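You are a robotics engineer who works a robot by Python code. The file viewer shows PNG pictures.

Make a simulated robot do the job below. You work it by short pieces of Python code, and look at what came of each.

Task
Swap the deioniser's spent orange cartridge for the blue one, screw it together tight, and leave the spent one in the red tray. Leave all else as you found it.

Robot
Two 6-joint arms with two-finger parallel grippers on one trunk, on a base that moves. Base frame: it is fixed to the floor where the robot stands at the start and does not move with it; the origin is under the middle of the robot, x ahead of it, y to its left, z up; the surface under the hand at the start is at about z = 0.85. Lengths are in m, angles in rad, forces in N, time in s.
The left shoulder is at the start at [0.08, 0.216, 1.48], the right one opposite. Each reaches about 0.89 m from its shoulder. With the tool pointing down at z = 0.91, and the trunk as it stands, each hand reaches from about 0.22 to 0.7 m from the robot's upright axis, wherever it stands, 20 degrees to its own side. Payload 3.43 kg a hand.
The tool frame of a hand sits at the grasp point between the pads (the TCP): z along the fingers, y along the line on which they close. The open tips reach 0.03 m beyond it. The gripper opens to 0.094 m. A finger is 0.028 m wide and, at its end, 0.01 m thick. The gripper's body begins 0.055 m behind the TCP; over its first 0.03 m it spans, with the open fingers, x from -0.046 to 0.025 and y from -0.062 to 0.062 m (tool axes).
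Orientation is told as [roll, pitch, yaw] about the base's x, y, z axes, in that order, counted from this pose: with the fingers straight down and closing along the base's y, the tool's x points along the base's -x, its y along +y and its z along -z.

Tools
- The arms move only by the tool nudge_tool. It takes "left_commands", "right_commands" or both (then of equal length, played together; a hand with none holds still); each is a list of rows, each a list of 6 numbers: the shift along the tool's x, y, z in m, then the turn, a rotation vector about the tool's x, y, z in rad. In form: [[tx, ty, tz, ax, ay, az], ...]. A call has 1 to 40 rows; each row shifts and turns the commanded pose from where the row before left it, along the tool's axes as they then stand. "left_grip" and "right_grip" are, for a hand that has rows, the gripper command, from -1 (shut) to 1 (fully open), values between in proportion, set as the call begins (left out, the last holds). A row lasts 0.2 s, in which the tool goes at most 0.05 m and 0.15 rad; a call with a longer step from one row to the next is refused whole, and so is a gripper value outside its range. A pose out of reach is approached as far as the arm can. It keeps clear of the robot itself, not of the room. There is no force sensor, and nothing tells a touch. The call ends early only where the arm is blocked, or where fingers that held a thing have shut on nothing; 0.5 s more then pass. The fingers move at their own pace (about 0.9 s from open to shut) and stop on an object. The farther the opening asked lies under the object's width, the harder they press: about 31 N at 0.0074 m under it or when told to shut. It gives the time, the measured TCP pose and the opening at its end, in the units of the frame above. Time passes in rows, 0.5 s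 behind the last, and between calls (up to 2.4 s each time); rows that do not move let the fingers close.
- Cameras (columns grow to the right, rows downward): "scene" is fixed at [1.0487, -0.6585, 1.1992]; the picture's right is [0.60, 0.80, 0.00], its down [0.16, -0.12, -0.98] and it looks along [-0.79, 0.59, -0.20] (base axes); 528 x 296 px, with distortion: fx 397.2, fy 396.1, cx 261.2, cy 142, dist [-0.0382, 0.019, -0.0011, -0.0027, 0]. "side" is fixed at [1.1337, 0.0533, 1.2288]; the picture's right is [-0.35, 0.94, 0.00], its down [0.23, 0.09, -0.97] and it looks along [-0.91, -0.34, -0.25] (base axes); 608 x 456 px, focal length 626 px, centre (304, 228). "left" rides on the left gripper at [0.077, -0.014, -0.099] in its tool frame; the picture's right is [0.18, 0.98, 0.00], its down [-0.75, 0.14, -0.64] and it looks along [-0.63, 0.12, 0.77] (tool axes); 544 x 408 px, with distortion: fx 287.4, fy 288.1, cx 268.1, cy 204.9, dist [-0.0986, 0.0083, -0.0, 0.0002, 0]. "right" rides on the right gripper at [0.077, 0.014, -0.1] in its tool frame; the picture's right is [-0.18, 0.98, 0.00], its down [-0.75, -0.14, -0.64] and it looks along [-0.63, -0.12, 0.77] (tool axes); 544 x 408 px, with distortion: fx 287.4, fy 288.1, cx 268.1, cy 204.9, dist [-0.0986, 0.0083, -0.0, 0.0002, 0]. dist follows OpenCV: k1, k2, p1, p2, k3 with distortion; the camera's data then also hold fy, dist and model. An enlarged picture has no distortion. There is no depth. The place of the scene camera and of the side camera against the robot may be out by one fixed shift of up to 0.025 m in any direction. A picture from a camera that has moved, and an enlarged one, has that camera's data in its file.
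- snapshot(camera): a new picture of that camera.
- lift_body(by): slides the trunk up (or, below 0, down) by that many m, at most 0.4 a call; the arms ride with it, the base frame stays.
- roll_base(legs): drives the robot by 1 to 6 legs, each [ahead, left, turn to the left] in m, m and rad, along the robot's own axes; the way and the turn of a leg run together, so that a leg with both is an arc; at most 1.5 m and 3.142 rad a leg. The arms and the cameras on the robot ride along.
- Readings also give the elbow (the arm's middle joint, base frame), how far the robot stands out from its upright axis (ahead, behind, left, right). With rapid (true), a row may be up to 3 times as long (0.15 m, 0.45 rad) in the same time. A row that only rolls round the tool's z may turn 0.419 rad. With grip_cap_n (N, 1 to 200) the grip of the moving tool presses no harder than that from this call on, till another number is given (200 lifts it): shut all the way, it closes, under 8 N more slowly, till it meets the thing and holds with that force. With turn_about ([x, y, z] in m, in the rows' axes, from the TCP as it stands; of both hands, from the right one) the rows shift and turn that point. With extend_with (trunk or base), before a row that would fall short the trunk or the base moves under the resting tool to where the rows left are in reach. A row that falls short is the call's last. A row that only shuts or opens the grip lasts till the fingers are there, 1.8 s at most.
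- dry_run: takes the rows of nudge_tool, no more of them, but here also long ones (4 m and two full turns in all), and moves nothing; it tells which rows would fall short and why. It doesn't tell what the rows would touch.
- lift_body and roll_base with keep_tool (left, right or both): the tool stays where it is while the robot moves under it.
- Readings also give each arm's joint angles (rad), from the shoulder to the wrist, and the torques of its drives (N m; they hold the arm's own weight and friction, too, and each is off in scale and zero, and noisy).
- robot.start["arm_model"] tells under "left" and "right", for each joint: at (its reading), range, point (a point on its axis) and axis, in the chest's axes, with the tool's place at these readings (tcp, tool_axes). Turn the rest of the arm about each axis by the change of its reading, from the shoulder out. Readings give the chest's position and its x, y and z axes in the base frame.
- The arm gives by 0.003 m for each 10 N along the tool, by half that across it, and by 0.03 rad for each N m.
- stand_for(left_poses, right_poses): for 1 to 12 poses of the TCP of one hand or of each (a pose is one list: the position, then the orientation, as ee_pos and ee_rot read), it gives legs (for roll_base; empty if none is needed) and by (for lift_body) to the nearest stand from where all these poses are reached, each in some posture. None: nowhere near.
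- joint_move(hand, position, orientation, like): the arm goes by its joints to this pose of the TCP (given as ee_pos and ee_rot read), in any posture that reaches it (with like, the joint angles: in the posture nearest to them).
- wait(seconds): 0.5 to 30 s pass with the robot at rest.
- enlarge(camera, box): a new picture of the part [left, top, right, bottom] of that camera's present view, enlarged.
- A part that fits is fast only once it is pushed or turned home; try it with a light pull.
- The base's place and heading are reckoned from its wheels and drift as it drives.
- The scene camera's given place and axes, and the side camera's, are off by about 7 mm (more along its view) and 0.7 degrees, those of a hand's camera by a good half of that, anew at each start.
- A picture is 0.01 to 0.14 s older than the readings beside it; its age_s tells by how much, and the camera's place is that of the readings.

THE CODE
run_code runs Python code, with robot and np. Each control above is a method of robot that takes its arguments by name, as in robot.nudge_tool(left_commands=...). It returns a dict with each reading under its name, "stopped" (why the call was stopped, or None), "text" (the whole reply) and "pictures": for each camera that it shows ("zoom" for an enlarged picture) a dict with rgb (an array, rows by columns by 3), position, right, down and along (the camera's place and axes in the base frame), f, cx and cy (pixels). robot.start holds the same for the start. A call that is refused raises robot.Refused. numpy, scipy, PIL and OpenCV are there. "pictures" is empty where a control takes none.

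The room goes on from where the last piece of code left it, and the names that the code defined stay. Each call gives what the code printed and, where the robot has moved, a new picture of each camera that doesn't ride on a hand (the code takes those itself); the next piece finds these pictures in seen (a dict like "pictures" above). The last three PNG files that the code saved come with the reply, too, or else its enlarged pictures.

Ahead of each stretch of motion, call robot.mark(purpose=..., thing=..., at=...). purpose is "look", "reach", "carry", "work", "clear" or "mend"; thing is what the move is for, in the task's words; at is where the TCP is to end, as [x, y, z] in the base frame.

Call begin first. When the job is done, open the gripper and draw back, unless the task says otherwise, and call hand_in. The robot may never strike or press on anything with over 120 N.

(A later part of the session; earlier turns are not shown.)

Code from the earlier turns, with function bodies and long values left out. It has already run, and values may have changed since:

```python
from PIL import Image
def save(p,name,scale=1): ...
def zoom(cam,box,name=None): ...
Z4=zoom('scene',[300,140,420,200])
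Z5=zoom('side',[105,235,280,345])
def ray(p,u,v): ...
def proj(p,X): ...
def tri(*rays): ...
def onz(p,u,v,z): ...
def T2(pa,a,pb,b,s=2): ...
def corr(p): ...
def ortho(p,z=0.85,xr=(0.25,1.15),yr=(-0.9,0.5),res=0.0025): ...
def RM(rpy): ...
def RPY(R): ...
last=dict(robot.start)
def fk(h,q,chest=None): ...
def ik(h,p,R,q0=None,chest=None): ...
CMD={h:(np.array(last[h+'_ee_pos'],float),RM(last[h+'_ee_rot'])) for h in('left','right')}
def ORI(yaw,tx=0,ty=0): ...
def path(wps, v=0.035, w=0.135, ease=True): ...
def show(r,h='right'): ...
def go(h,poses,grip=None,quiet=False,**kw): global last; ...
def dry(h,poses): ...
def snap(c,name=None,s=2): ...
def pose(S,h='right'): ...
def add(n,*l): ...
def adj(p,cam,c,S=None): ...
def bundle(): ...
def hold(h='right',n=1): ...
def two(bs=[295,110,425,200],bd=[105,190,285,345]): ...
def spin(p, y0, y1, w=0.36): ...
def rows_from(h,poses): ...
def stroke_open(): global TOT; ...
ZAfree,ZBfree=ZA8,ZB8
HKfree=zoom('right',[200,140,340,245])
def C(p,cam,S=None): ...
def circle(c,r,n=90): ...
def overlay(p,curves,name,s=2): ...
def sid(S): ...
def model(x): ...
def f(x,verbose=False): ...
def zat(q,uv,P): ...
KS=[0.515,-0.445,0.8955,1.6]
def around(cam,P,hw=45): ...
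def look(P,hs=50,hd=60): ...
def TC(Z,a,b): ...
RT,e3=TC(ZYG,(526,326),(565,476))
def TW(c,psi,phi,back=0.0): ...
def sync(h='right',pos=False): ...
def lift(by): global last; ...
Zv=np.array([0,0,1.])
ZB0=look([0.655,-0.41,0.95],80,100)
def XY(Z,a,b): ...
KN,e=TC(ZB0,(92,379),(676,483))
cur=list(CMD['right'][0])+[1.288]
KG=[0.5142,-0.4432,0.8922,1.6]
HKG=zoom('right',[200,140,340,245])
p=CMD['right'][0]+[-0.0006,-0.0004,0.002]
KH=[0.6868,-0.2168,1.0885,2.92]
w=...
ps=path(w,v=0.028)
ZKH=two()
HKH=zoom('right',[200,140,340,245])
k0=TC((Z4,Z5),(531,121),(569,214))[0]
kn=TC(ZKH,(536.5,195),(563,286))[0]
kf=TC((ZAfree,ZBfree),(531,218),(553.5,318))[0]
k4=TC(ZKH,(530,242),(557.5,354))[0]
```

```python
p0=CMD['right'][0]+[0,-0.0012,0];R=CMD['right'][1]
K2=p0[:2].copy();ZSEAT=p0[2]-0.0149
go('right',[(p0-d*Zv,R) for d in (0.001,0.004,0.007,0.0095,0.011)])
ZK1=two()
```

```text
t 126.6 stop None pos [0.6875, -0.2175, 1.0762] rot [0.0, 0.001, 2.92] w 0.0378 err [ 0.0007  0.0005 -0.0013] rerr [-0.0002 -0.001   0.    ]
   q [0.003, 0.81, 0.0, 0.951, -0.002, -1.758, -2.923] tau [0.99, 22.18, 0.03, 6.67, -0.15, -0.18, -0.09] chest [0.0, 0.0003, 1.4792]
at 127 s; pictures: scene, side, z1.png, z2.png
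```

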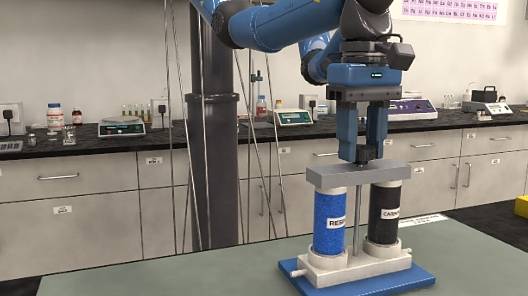

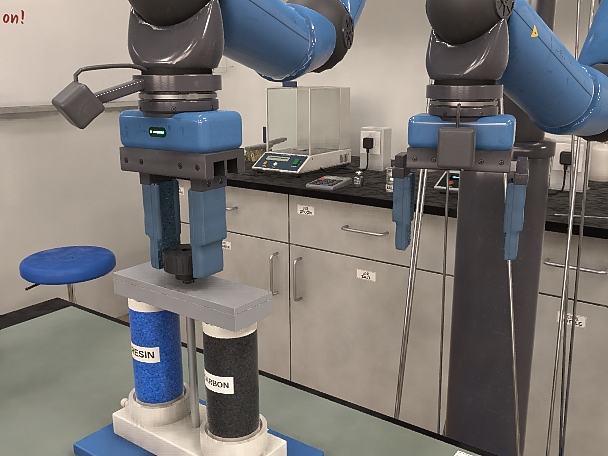

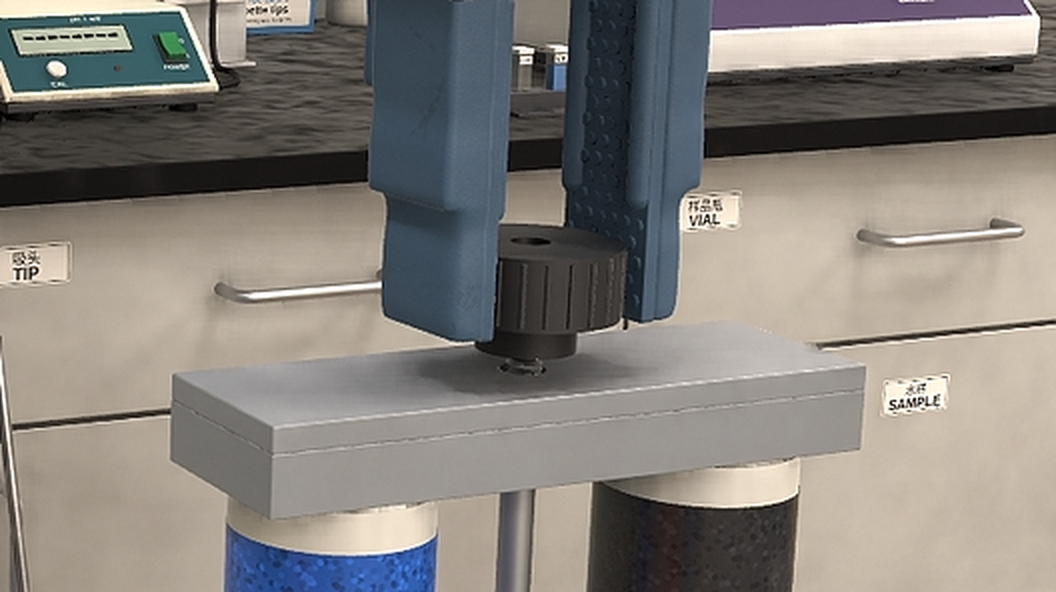

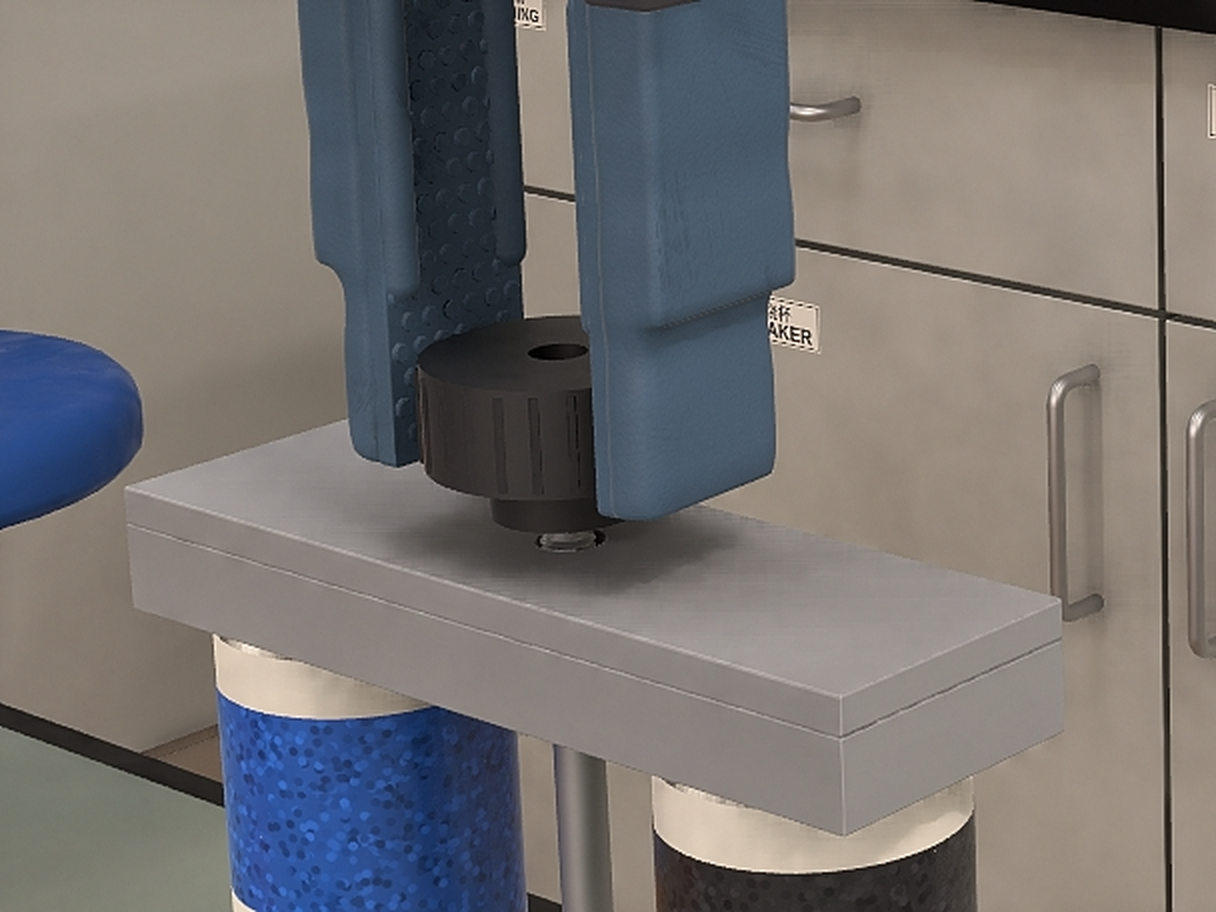

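```python
z=CMD['right'][0][2]-0.002
robot.mark(purpose='work',thing="screw the clamp knob tight",at=[float(K2[0]),float(K2[1]),float(z-0.0015)])
go('right',spin([K2[0],K2[1],z],2.92,-2.92,w=0.3))
ZK2=two()
```

```text
t 131.4 stop None pos [0.6872, -0.2175, 1.0749] rot [0.0, 0.0, -2.918] w 0.0378 err [ 0.0004  0.0005 -0.0006] rerr [0.    0.    0.002]
   q [0.003, 0.813, 0.0, 0.942, -0.002, -1.758, 2.915] tau [1.55, 21.35, 0.06, 6.4, -0.94, -0.23, -0.02] chest [0.0009, 0.0007, 1.4796]
at 131 s; pictures: scene, side, z1.png, z2.png
```

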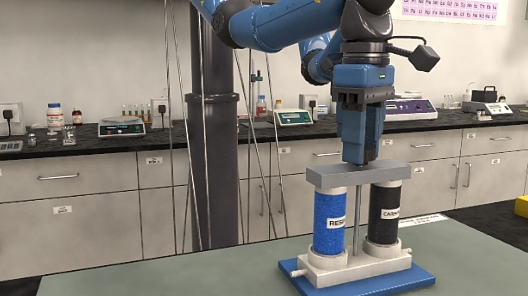

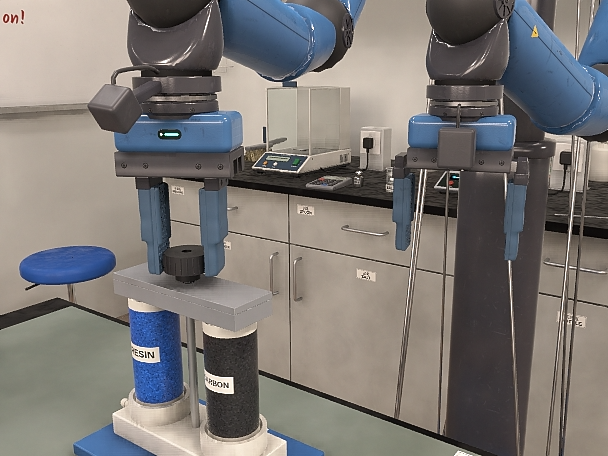

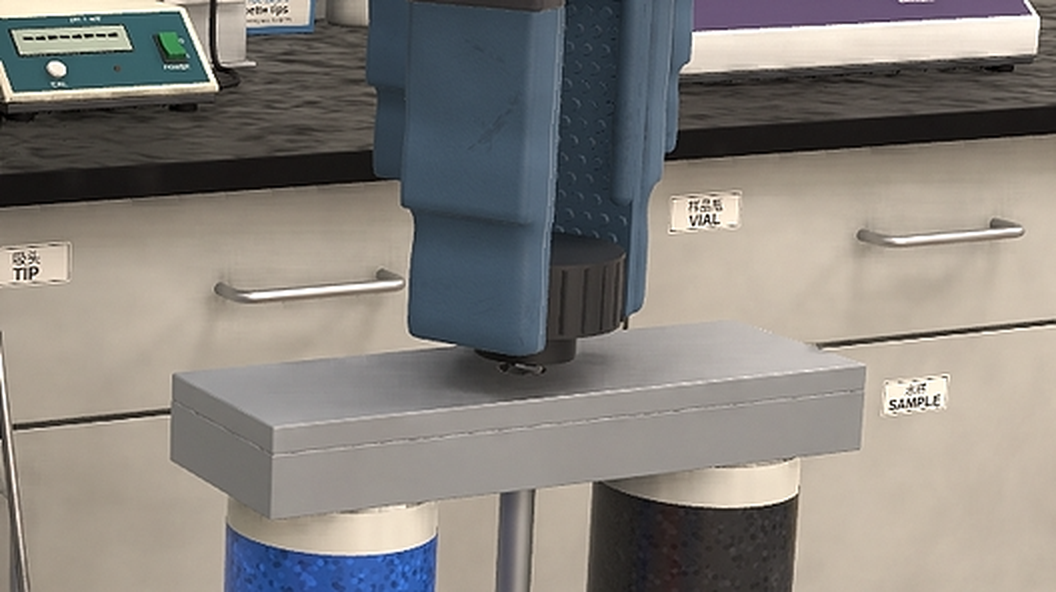

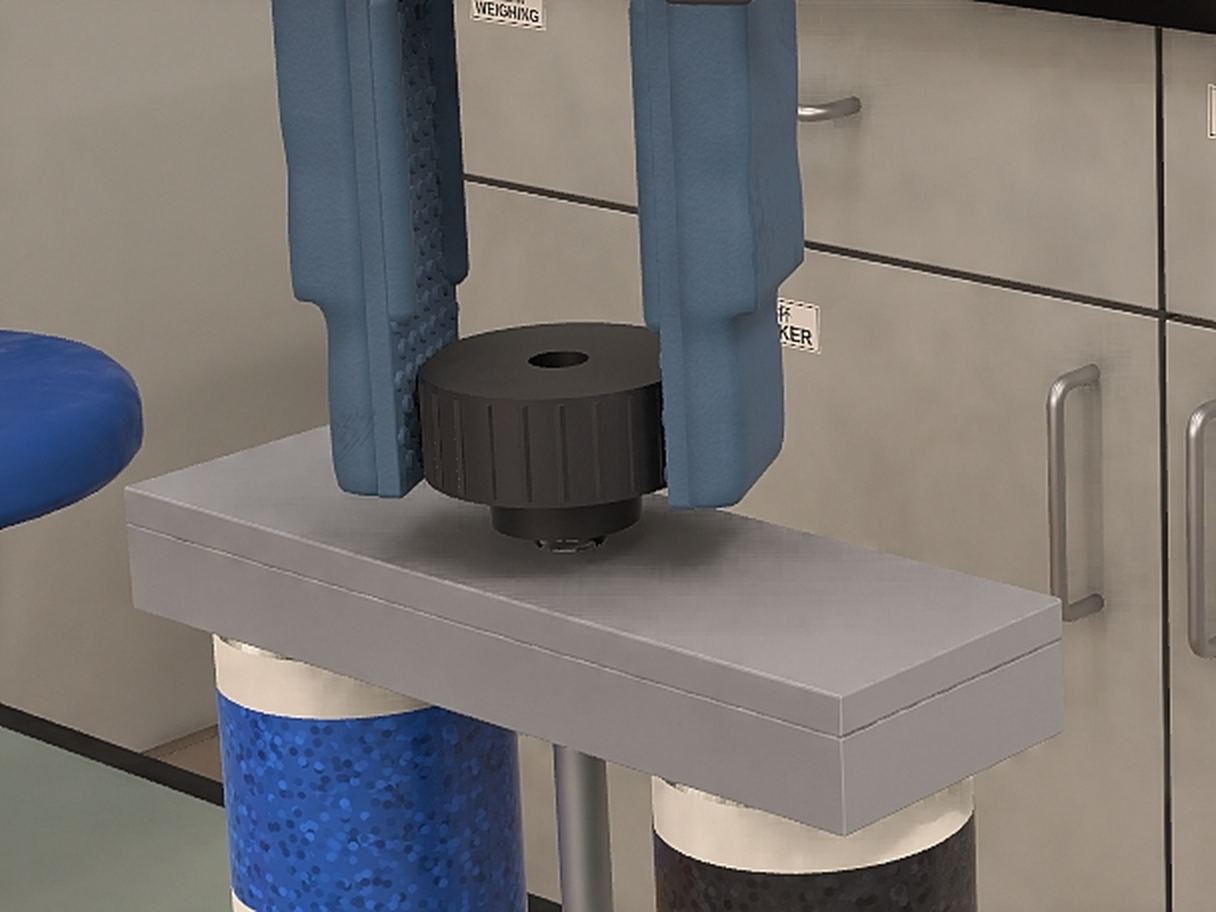

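```python
K2[1]+=0.0004
ZC=CMD['right'][0][2]+0.0008
def stroke_close(y0=2.92,y1=-2.92,w=0.36):
    global ZC
    ycur=RPY(CMD['right'][1])[2]
    dz=(y0-y1)/(2*np.pi)*0.00125
    robot.mark(purpose='work',thing="screw the clamp knob tight",at=[float(K2[0]),float(K2[1]),float(ZC-dz)])
    go('right',hold(),grip=0.2,quiet=True)
    go('right',spin([K2[0],K2[1],ZC],ycur,y0,w=0.41),quiet=True)
    go('right',hold(),grip=-1)
    ZC-=dz
    return go('right',spin([K2[0],K2[1],ZC],y0,y1,w=w))
stroke_close();stroke_close()
ZK3=two()
```

```text
t 138.1 stop None pos [0.6876, -0.218, 1.0729] rot [0.005, 0.003, 2.918] w 0.038 err [ 0.0008 -0.0004 -0.0034] rerr [-0.0055 -0.0018 -0.002 ]
   q [0.0, 0.805, 0.0, 0.96, -0.007, -1.761, -2.92] tau [-1.07, 23.01, 0.0, 7.49, 0.3, -0.45, -0.02] chest [0.0015, -0.0005, 1.4795]
t 142.3 stop None pos [0.6868, -0.2169, 1.0718] rot [0.003, 0.0, -2.92] w 0.0377 err [ 0.      0.0007 -0.0033] rerr [-0.0029 -0.0007  0.    ]
   q [0.002, 0.81, 0.0, 0.946, -0.003, -1.754, 2.918] tau [-0.07, 24.58, -0.03, 7.8, 0.28, -0.12, -0.1] chest [0.0019, -0.0006, 1.4792]
t 148.9 stop None pos [0.6867, -0.2179, 1.0733] rot [0.005, 0.001, 2.923] w 0.038 err [-0.0001 -0.0003 -0.0018] rerr [-0.0051  0.0001  0.003 ]
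   q [0.002, 0.808, 0.0, 0.951, -0.005, -1.758, -2.925] tau [0.12, 23.15, 0.13, 6.85, 0.26, -0.33, -0.06] chest [0.0025, -0.0012, 1.4793]
t 153.1 stop None pos [0.6881, -0.2168, 1.0712] rot [0.001, -0.004, -2.921] w 0.038 err [ 0.0013  0.0008 -0.0028] rerr [-0.0019  0.0037 -0.001 ]
   q [0.002, 0.81, 0.0, 0.942, -0.003, -1.756, 2.916] tau [-0.25, 22.36, 0.0, 6.27, 0.26, -0.36, -0.01] chest [0.001, -0.0008, 1.4805]
at 153 s; pictures: scene, side, z1.png, z2.png
```

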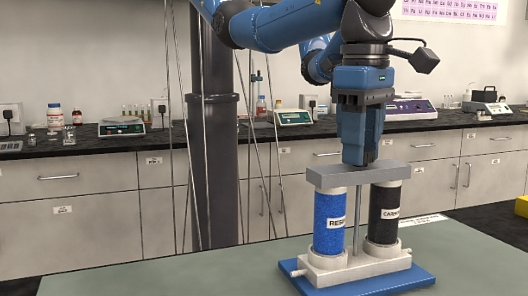

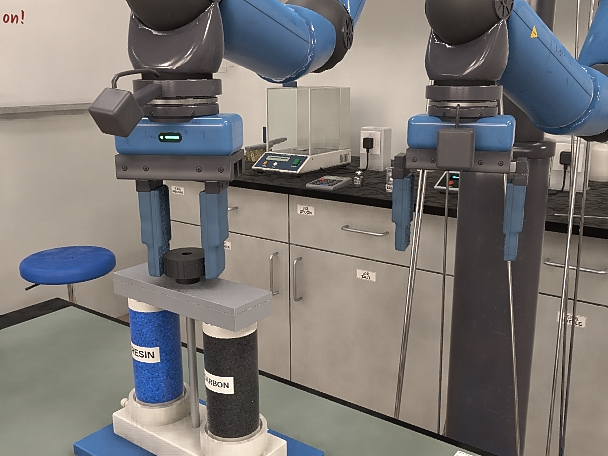

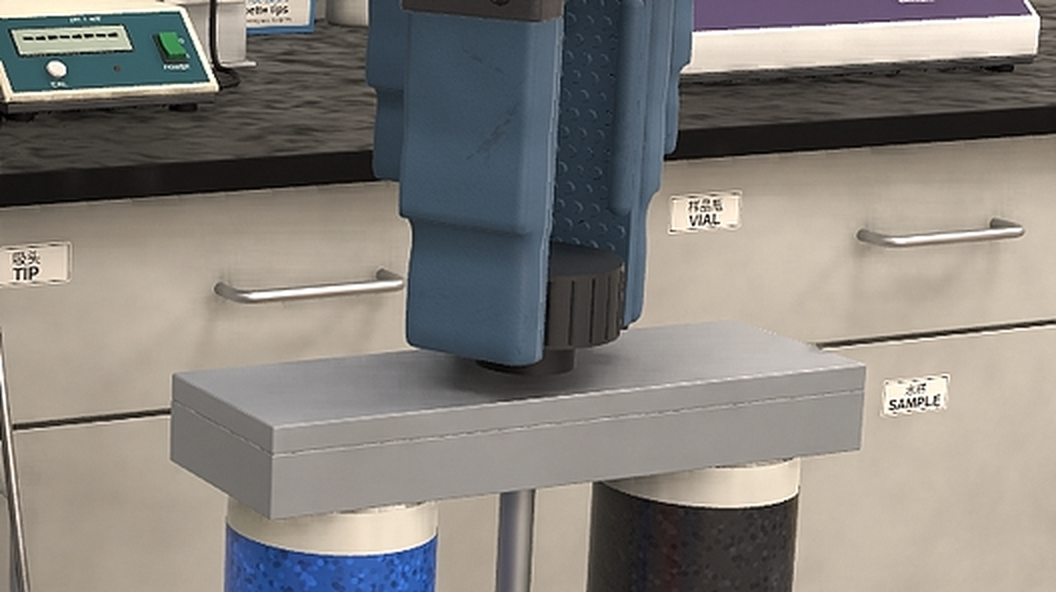

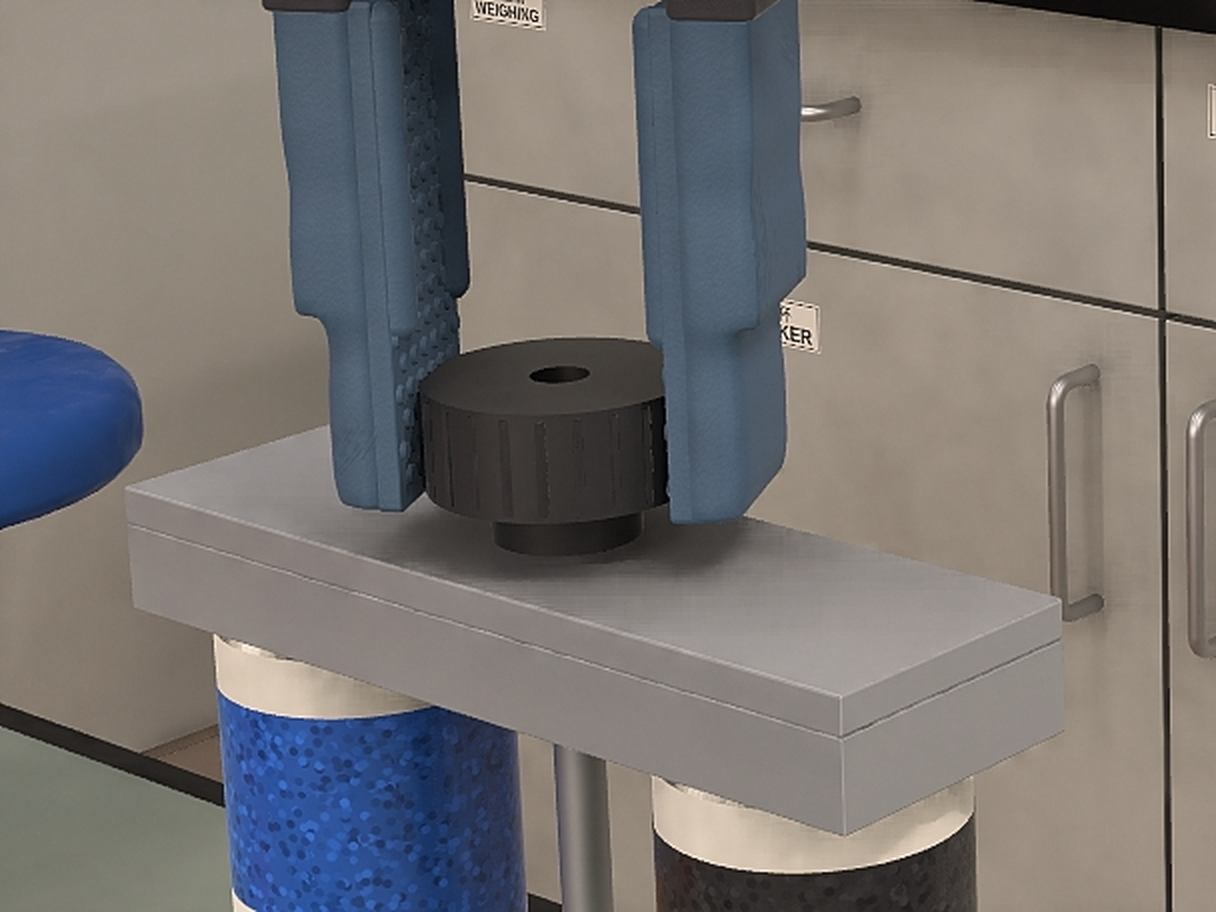

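```python
ZC-=0.001;K2[1]-=0.0002
stroke_close()
ZK4=two()
```

```text
t 158.9 stop None pos [0.6879, -0.2168, 1.0705] rot [0.01, 0.003, 2.925] w 0.0388 err [ 0.0011  0.001  -0.0025] rerr [-0.0104 -0.0008  0.005 ]
   q [0.0, 0.805, 0.0, 0.949, -0.01, -1.751, -2.927] tau [0.77, 24.04, 0.08, 7.78, -0.17, 0.27, 0.0] chest [0.0005, -0.0007, 1.479]
t 163.1 stop None pos [0.6869, -0.2182, 1.0685] rot [0.001, -0.003, -2.916] w 0.0388 err [ 0.0001 -0.0004 -0.0033] rerr [-0.0016  0.0027  0.004 ]
   q [0.003, 0.808, 0.0, 0.937, -0.002, -1.749, 2.913] tau [0.62, 23.96, 0.05, 6.99, -0.17, 0.22, -0.02] chest [0.0007, -0.0008, 1.479]
at 163 s; pictures: scene, side, z1.png, z2.png
```

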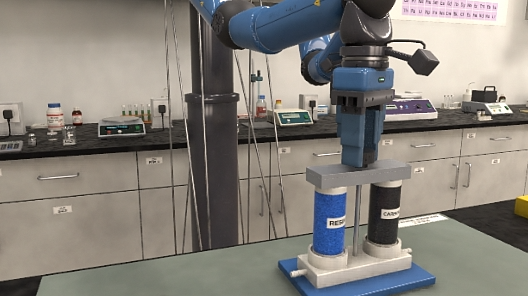

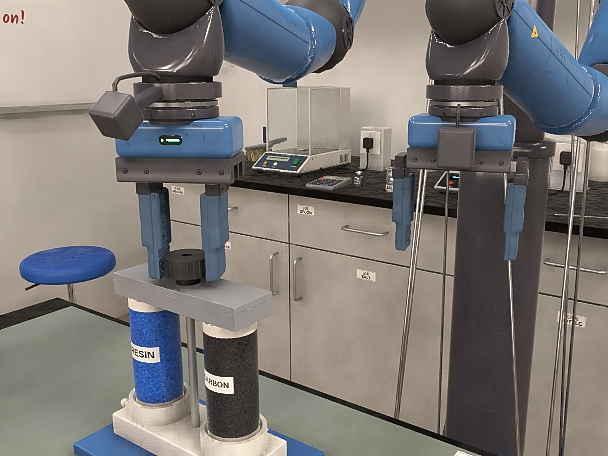

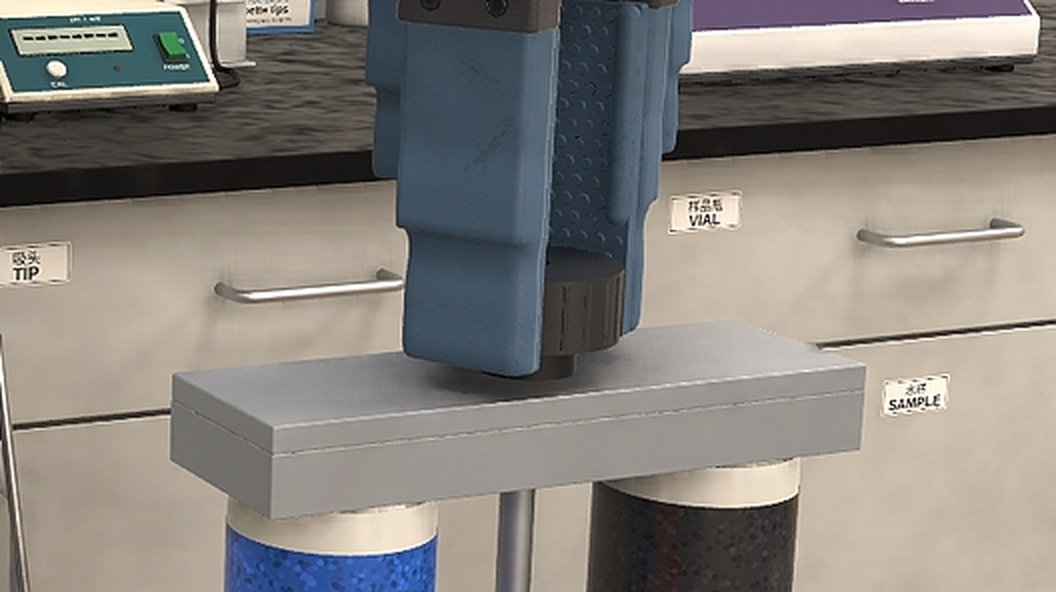

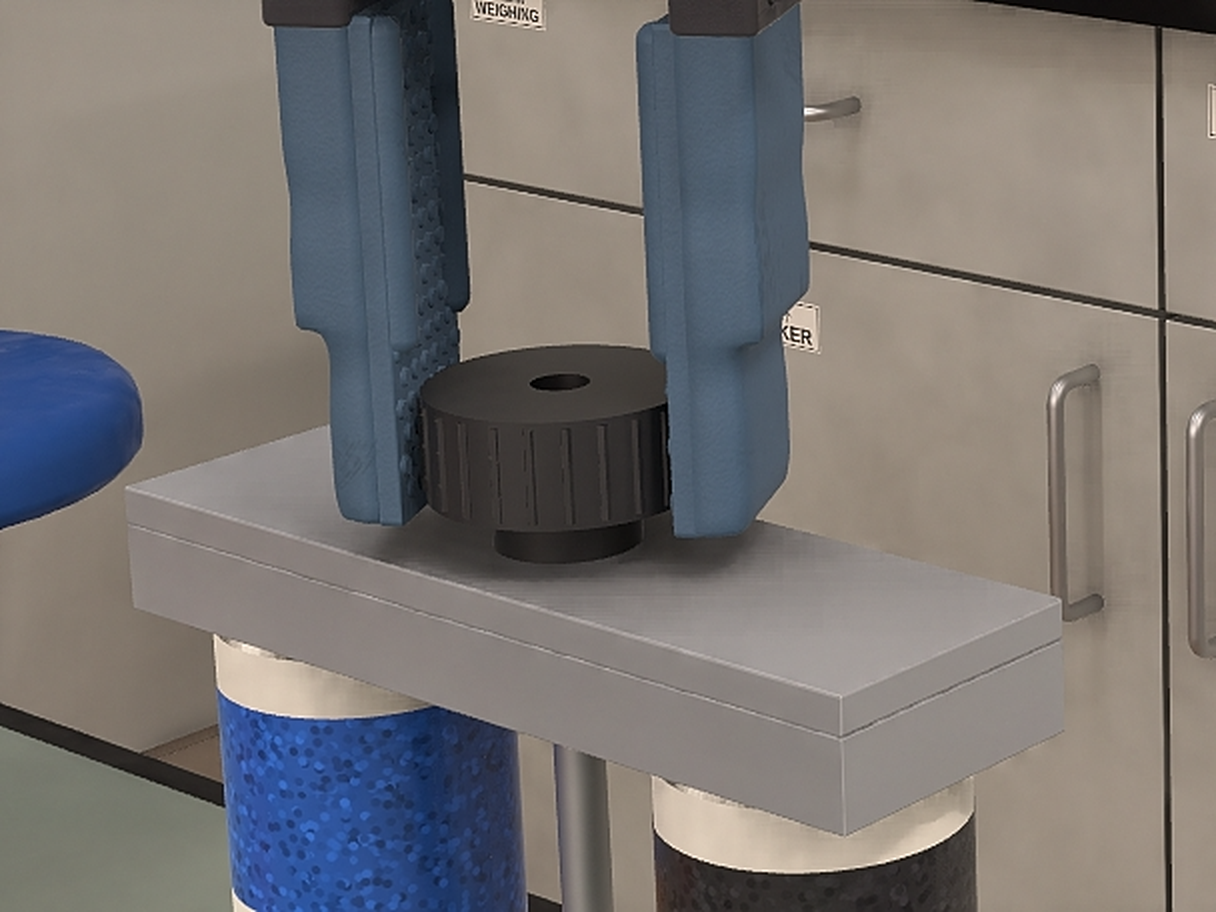

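```python
stroke_close(1.0,-0.55,w=0.25)
HT0=zoom('right',[200,120,340,225])
y=-0.55
for i in range(4):
    if last['right_joint torques'][6]>0.25 or last['stopped']: break
    go('right',[(CMD['right'][0],ORI(y-0.09)),(CMD['right'][0],ORI(y-0.18))]);y-=0.18
HT1=zoom('right',[200,120,340,225])
ZK5=two()
Image.fromarray(np.hstack([HT0['rgb'],HT1['rgb']]).astype(np.uint8)).save('z3.png')
```

```text
t 167.7 stop None pos [0.6871, -0.2177, 1.0692] rot [-0.006, 0.004, 1.006] w 0.0384 err [ 0.0003  0.0001 -0.0026] rerr [-0.0066 -0.0029  0.006 ]
   q [0.002, 0.806, 0.0, 0.942, -0.009, -1.745, -1.011] tau [0.74, 23.8, 0.02, 7.61, -0.25, 0.26, -0.06] chest [0.0005, -0.0007, 1.479]
t 169.9 stop None pos [0.6871, -0.2174, 1.0689] rot [-0.008, 0.0, -0.547] w 0.0384 err [ 0.0003  0.0004 -0.0026] rerr [-0.0068  0.0042  0.003 ]
   q [0.0, 0.812, 0.0, 0.932, -0.009, -1.745, 0.546] tau [0.7, 24.63, 0.04, 7.76, -0.29, 0.28, -0.01] chest [0.0005, -0.0007, 1.479]
t 170.6 stop None pos [0.6871, -0.2173, 1.0689] rot [-0.009, -0.005, -0.725] w 0.0384 err [ 0.0003  0.0005 -0.0026] rerr [-0.01    0.0023  0.005 ]
   q [0.0, 0.81, 0.0, 0.935, -0.01, -1.747, 0.723] tau [0.81, 24.88, -0.14, 7.35, -0.19, 0.26, 0.02] chest [0.0007, -0.0008, 1.4791]
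t 171.3 stop None pos [0.6872, -0.2173, 1.0688] rot [-0.007, -0.006, -0.901] w 0.0384 err [ 0.0004  0.0005 -0.0027] rerr [-0.009   0.0018  0.009 ]
   q [0.0, 0.812, 0.0, 0.93, -0.009, -1.745, 0.901] tau [1.38, 24.7, 0.23, 7.64, 0.01, 0.29, 0.07] chest [0.0004, -0.0007, 1.479]
t 172.0 stop None pos [0.6873, -0.2173, 1.0688] rot [-0.007, -0.004, -1.082] w 0.0384 err [ 0.0005  0.0005 -0.0027] rerr [-0.0068  0.0043  0.008 ]
   q [0.002, 0.812, 0.0, 0.93, -0.007, -1.745, 1.08] tau [1.45, 24.71, 0.27, 7.38, -0.19, 0.3, 0.12] chest [0.0007, -0.0006, 1.479]
t 172.8 stop None pos [0.6873, -0.2173, 1.0688] rot [-0.007, -0.004, -1.258] w 0.0384 err [ 0.0005  0.0005 -0.0027] rerr [-0.0059  0.0055  0.012 ]
   q [0.0, 0.813, 0.0, 0.929, -0.009, -1.745, 1.257] tau [0.81, 23.99, 0.14, 7.72, -0.38, 0.19, 0.3] chest [0.0002, -0.0001, 1.4785]
at 173 s; pictures: scene, side, z1.png, z2.png, z3.png
```

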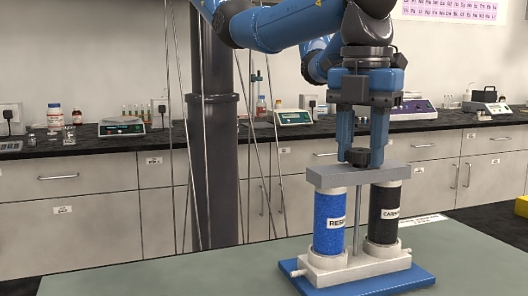

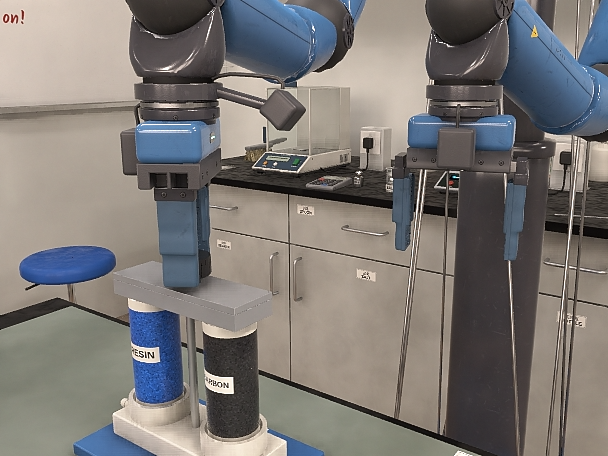

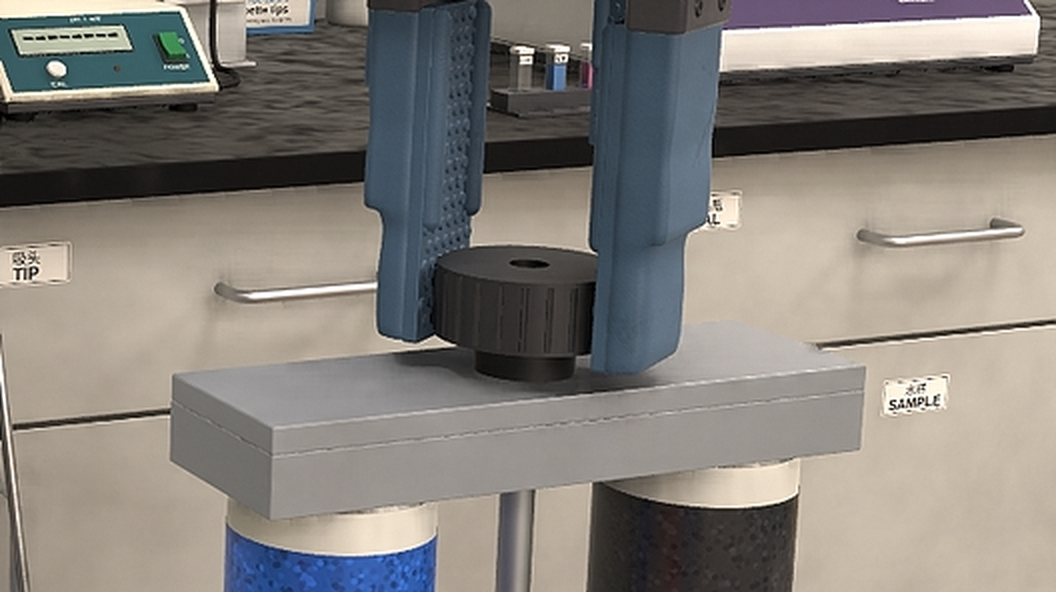

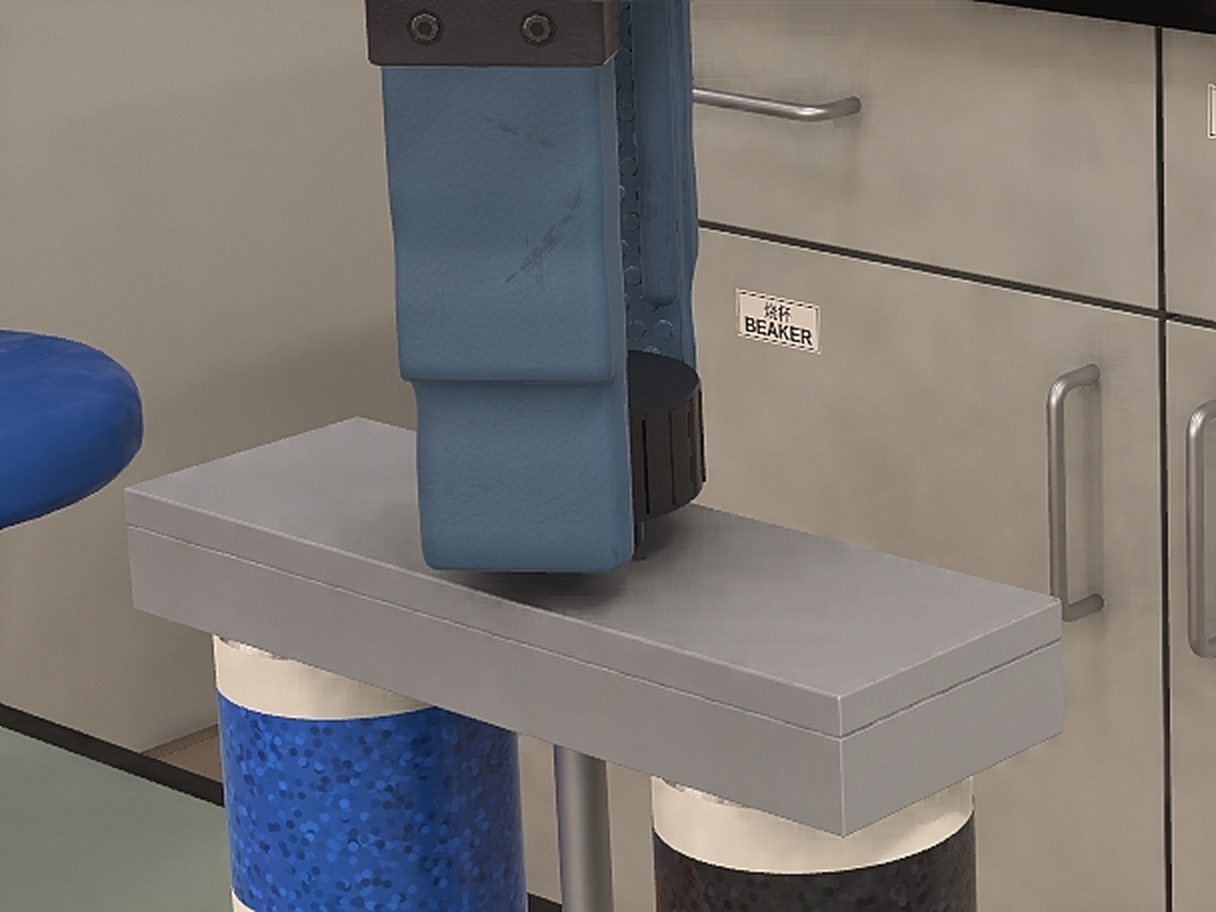

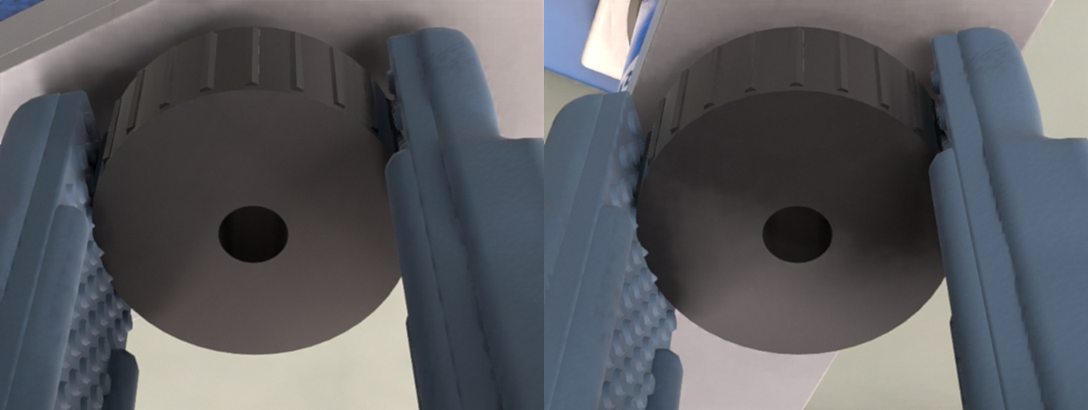

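```python
for i in range(3):
    if last['right_joint torques'][6]>0.6 or last['stopped']: break
    go('right',[(CMD['right'][0],ORI(y-0.07)),(CMD['right'][0],ORI(y-0.14))]);y-=0.14
HT2=zoom('right',[200,120,340,225])
ZK6=two()
Image.fromarray(np.hstack([HT1['rgb'],HT2['rgb']]).astype(np.uint8)).save('z3.png')
```

```text
t 173.4 stop None pos [0.6873, -0.2173, 1.0688] rot [-0.003, -0.007, -1.39] w 0.0384 err [ 0.0005  0.0005 -0.0027] rerr [-0.0074  0.0018  0.02  ]
   q [0.0, 0.812, 0.0, 0.93, -0.007, -1.745, 1.389] tau [1.5, 24.25, 0.0, 7.36, -0.22, 0.17, 0.4] chest [-0.0, -0.0002, 1.4784]
t 174.1 stop None pos [0.6874, -0.2173, 1.0688] rot [-0.004, -0.008, -1.528] w 0.0384 err [ 0.0006  0.0005 -0.0027] rerr [-0.0081  0.0037  0.022 ]
   q [0.0, 0.812, 0.0, 0.932, -0.007, -1.745, 1.525] tau [1.03, 24.44, 0.03, 7.32, -0.32, 0.35, 0.5] chest [0.0002, -0.0002, 1.4785]
t 174.9 stop None pos [0.6874, -0.2173, 1.0688] rot [-0.004, -0.009, -1.663] w 0.0384 err [ 0.0006  0.0005 -0.0027] rerr [-0.0085  0.0049  0.027 ]
   q [0.0, 0.813, 0.0, 0.929, -0.009, -1.744, 1.662] tau [1.68, 24.88, 0.0, 6.77, 0.03, 0.08, 0.63] chest [-0.0002, -0.0001, 1.4785]
at 175 s; pictures: scene, side, z1.png, z2.png, z3.png
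```

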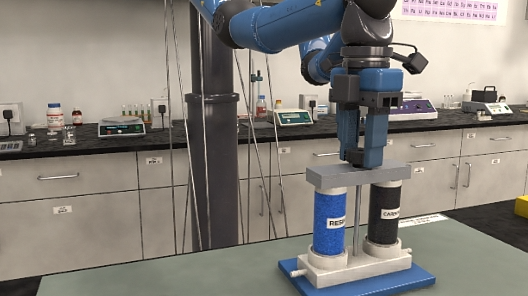

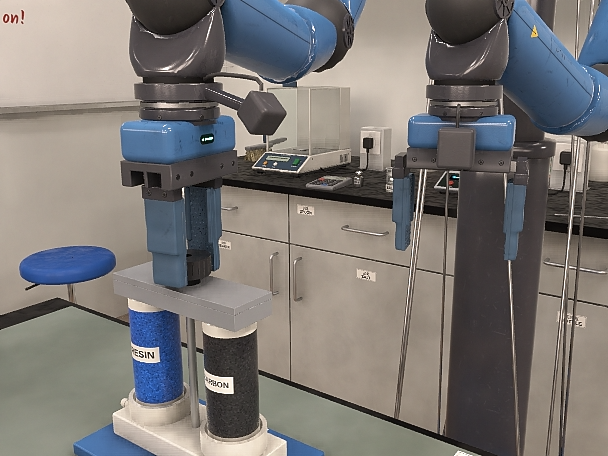

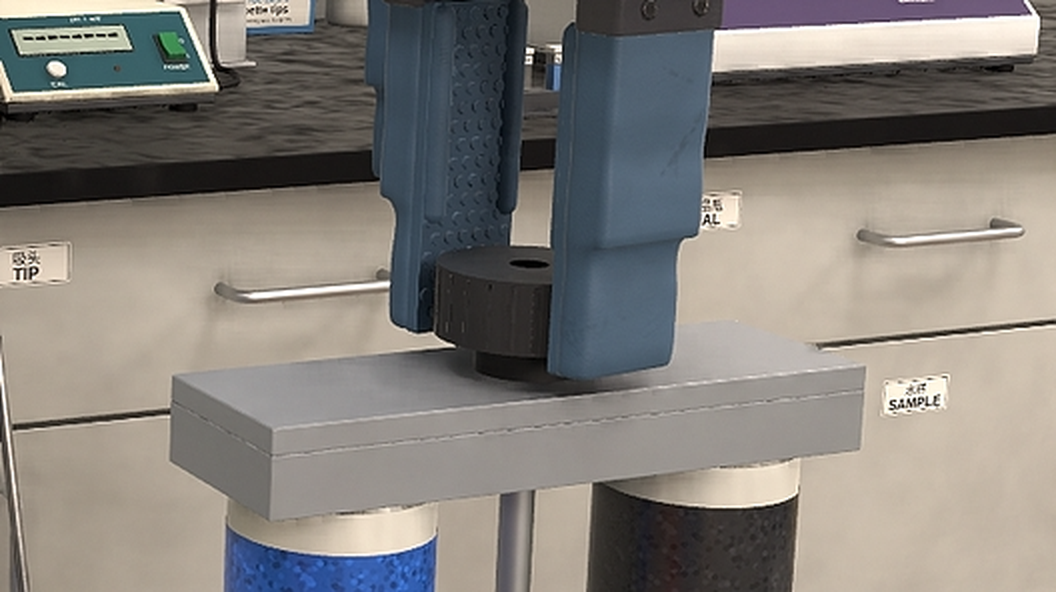

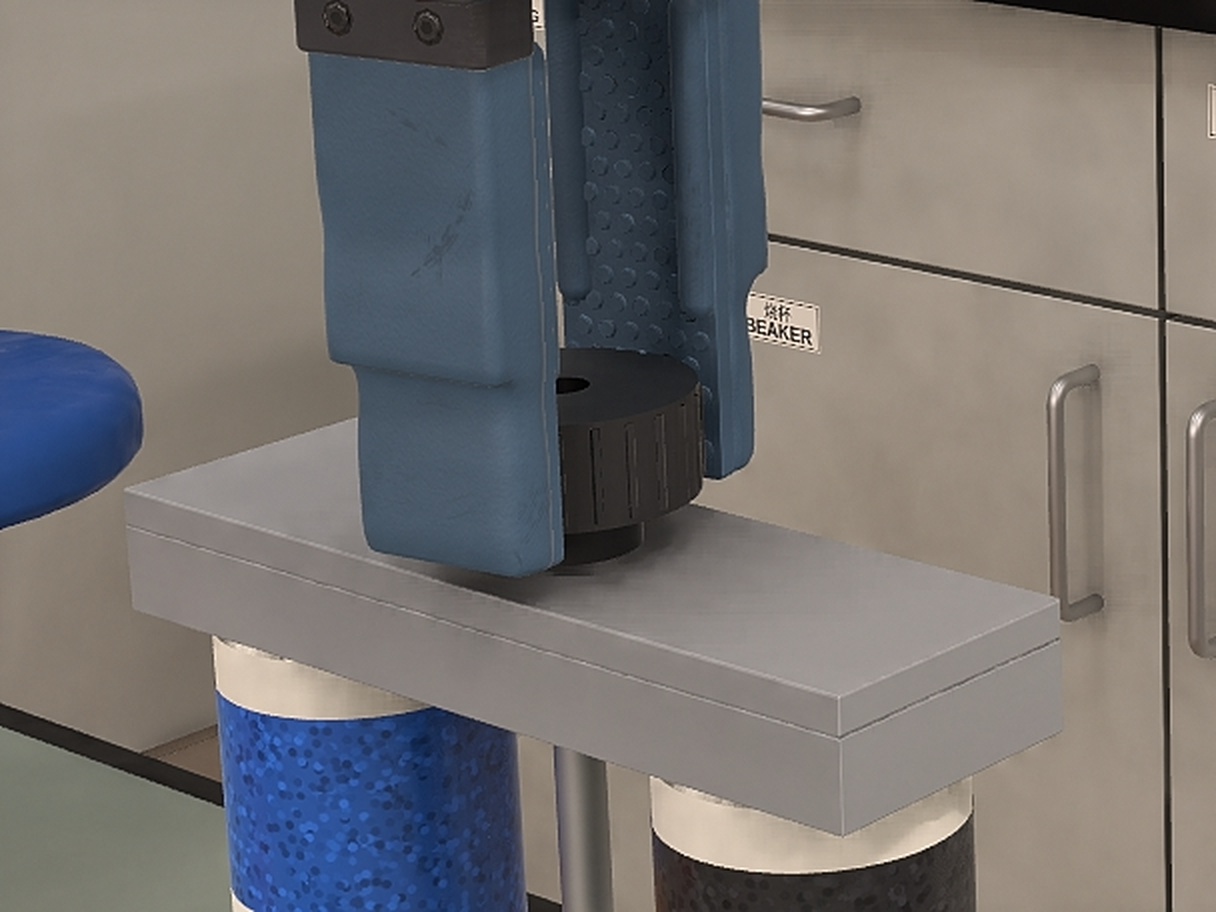

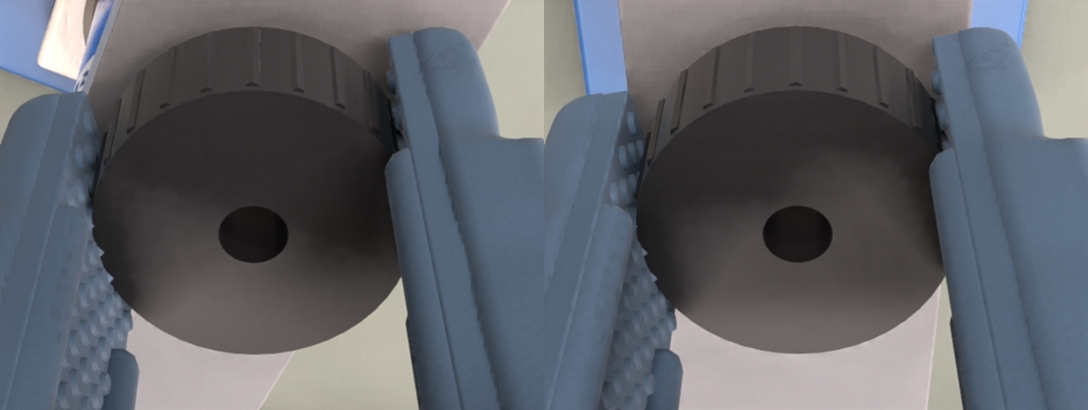

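```python
WE=[0.585,-0.30,1.11,-0.9,0,-0.18]
robot.mark(purpose='clear',thing="the deioniser",at=WE[:3])
cur=list(CMD['right'][0])+[y]
go('right',hold(),grip=1,quiet=True)
go('right',path([cur,[cur[0]-0.002,cur[1]-0.002,1.105,y],[0.655,-0.243,1.118,-1.42,0,-0.05],WE],v=0.028))
HE=snap('right','r.png')
ZE=two([270,135,450,296],[70,230,330,456])
```

```text
t 178.3 stop None pos [0.5848, -0.3, 1.1089] rot [0.138, -0.12, -0.905] w 0.094 err [-0.0002  0.     -0.0011] rerr [-0.0089 -0.0024  0.0025]
   q [0.175, 0.443, 0.0, 1.705, 0.026, -1.967, 0.733] tau [0.18, 16.58, 0.18, 6.4, -0.06, 0.1, -0.03] chest [-0.0001, -0.0001, 1.4785]
at 178 s; pictures: scene, side, r.png, z1.png, z2.png
```

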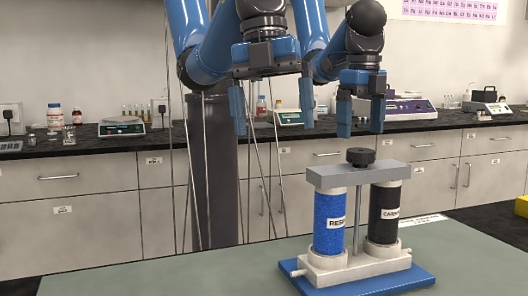

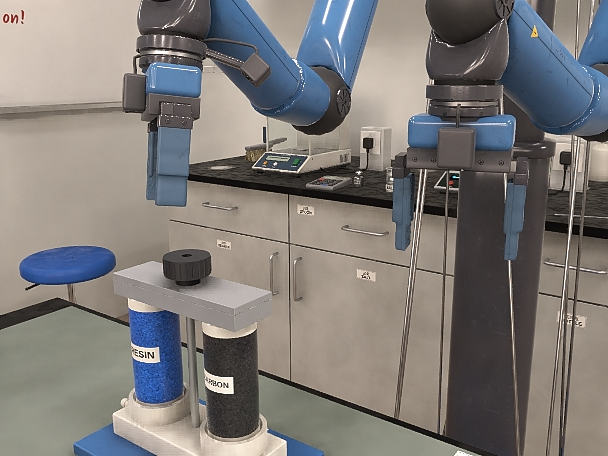

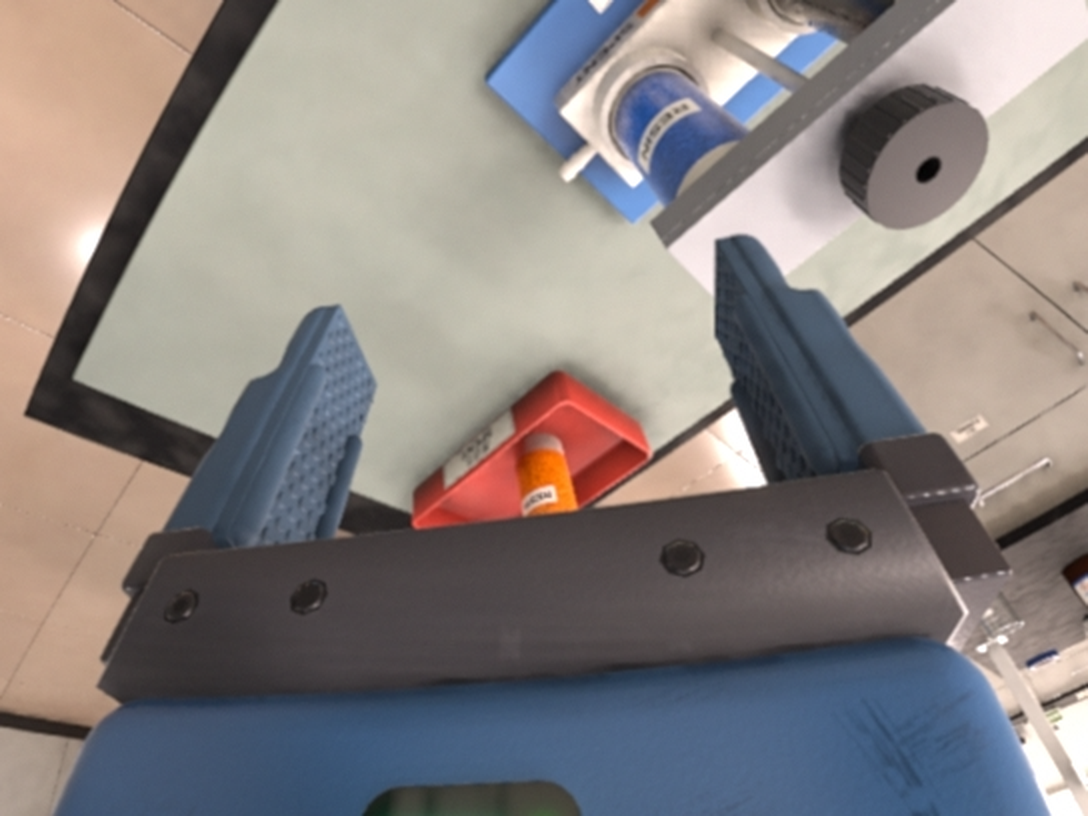

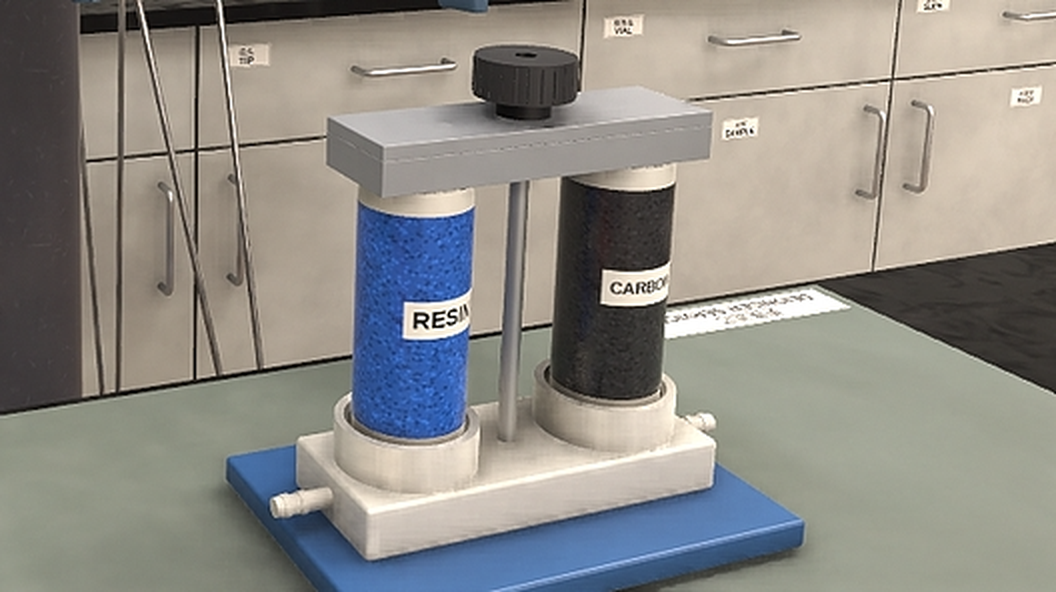

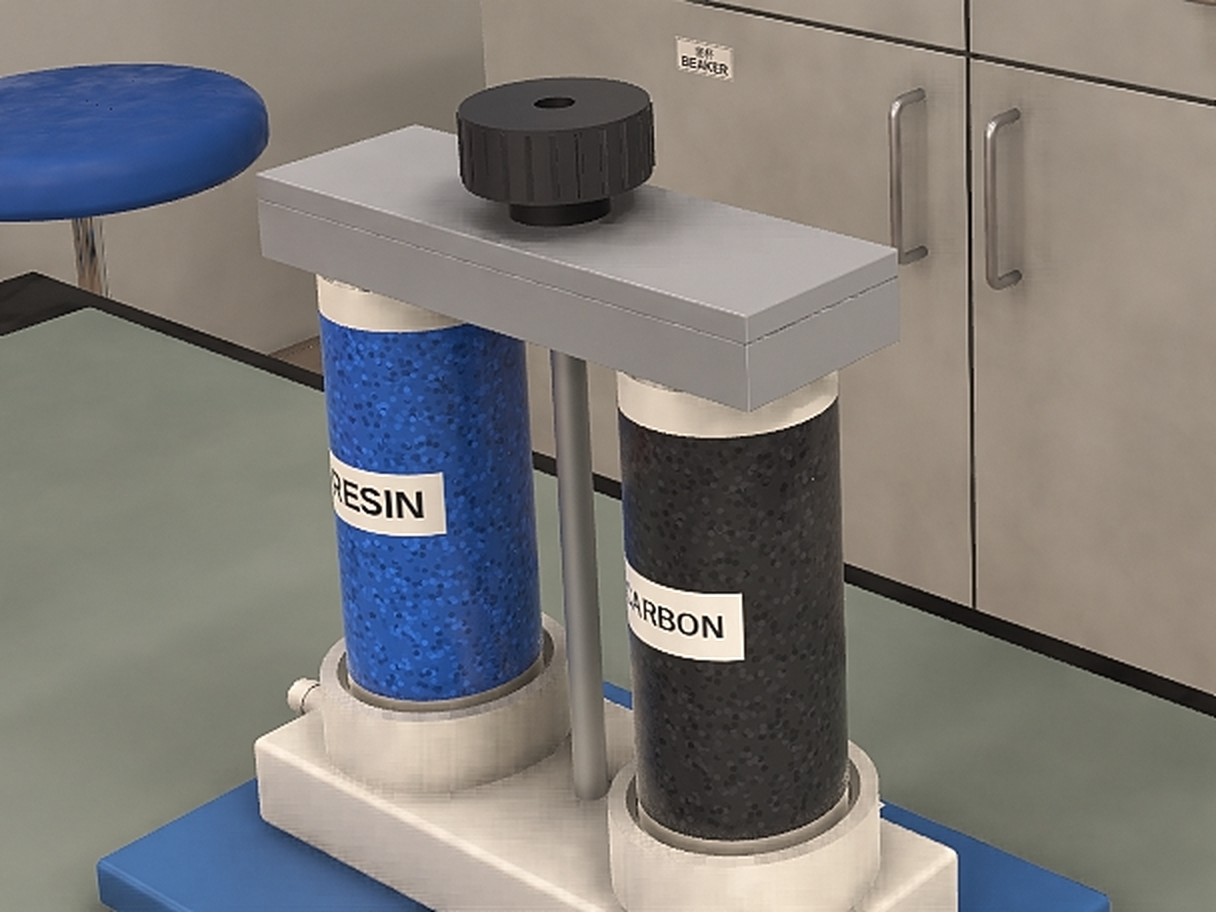

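Request:
hand_in()

```text
Handed in.
```

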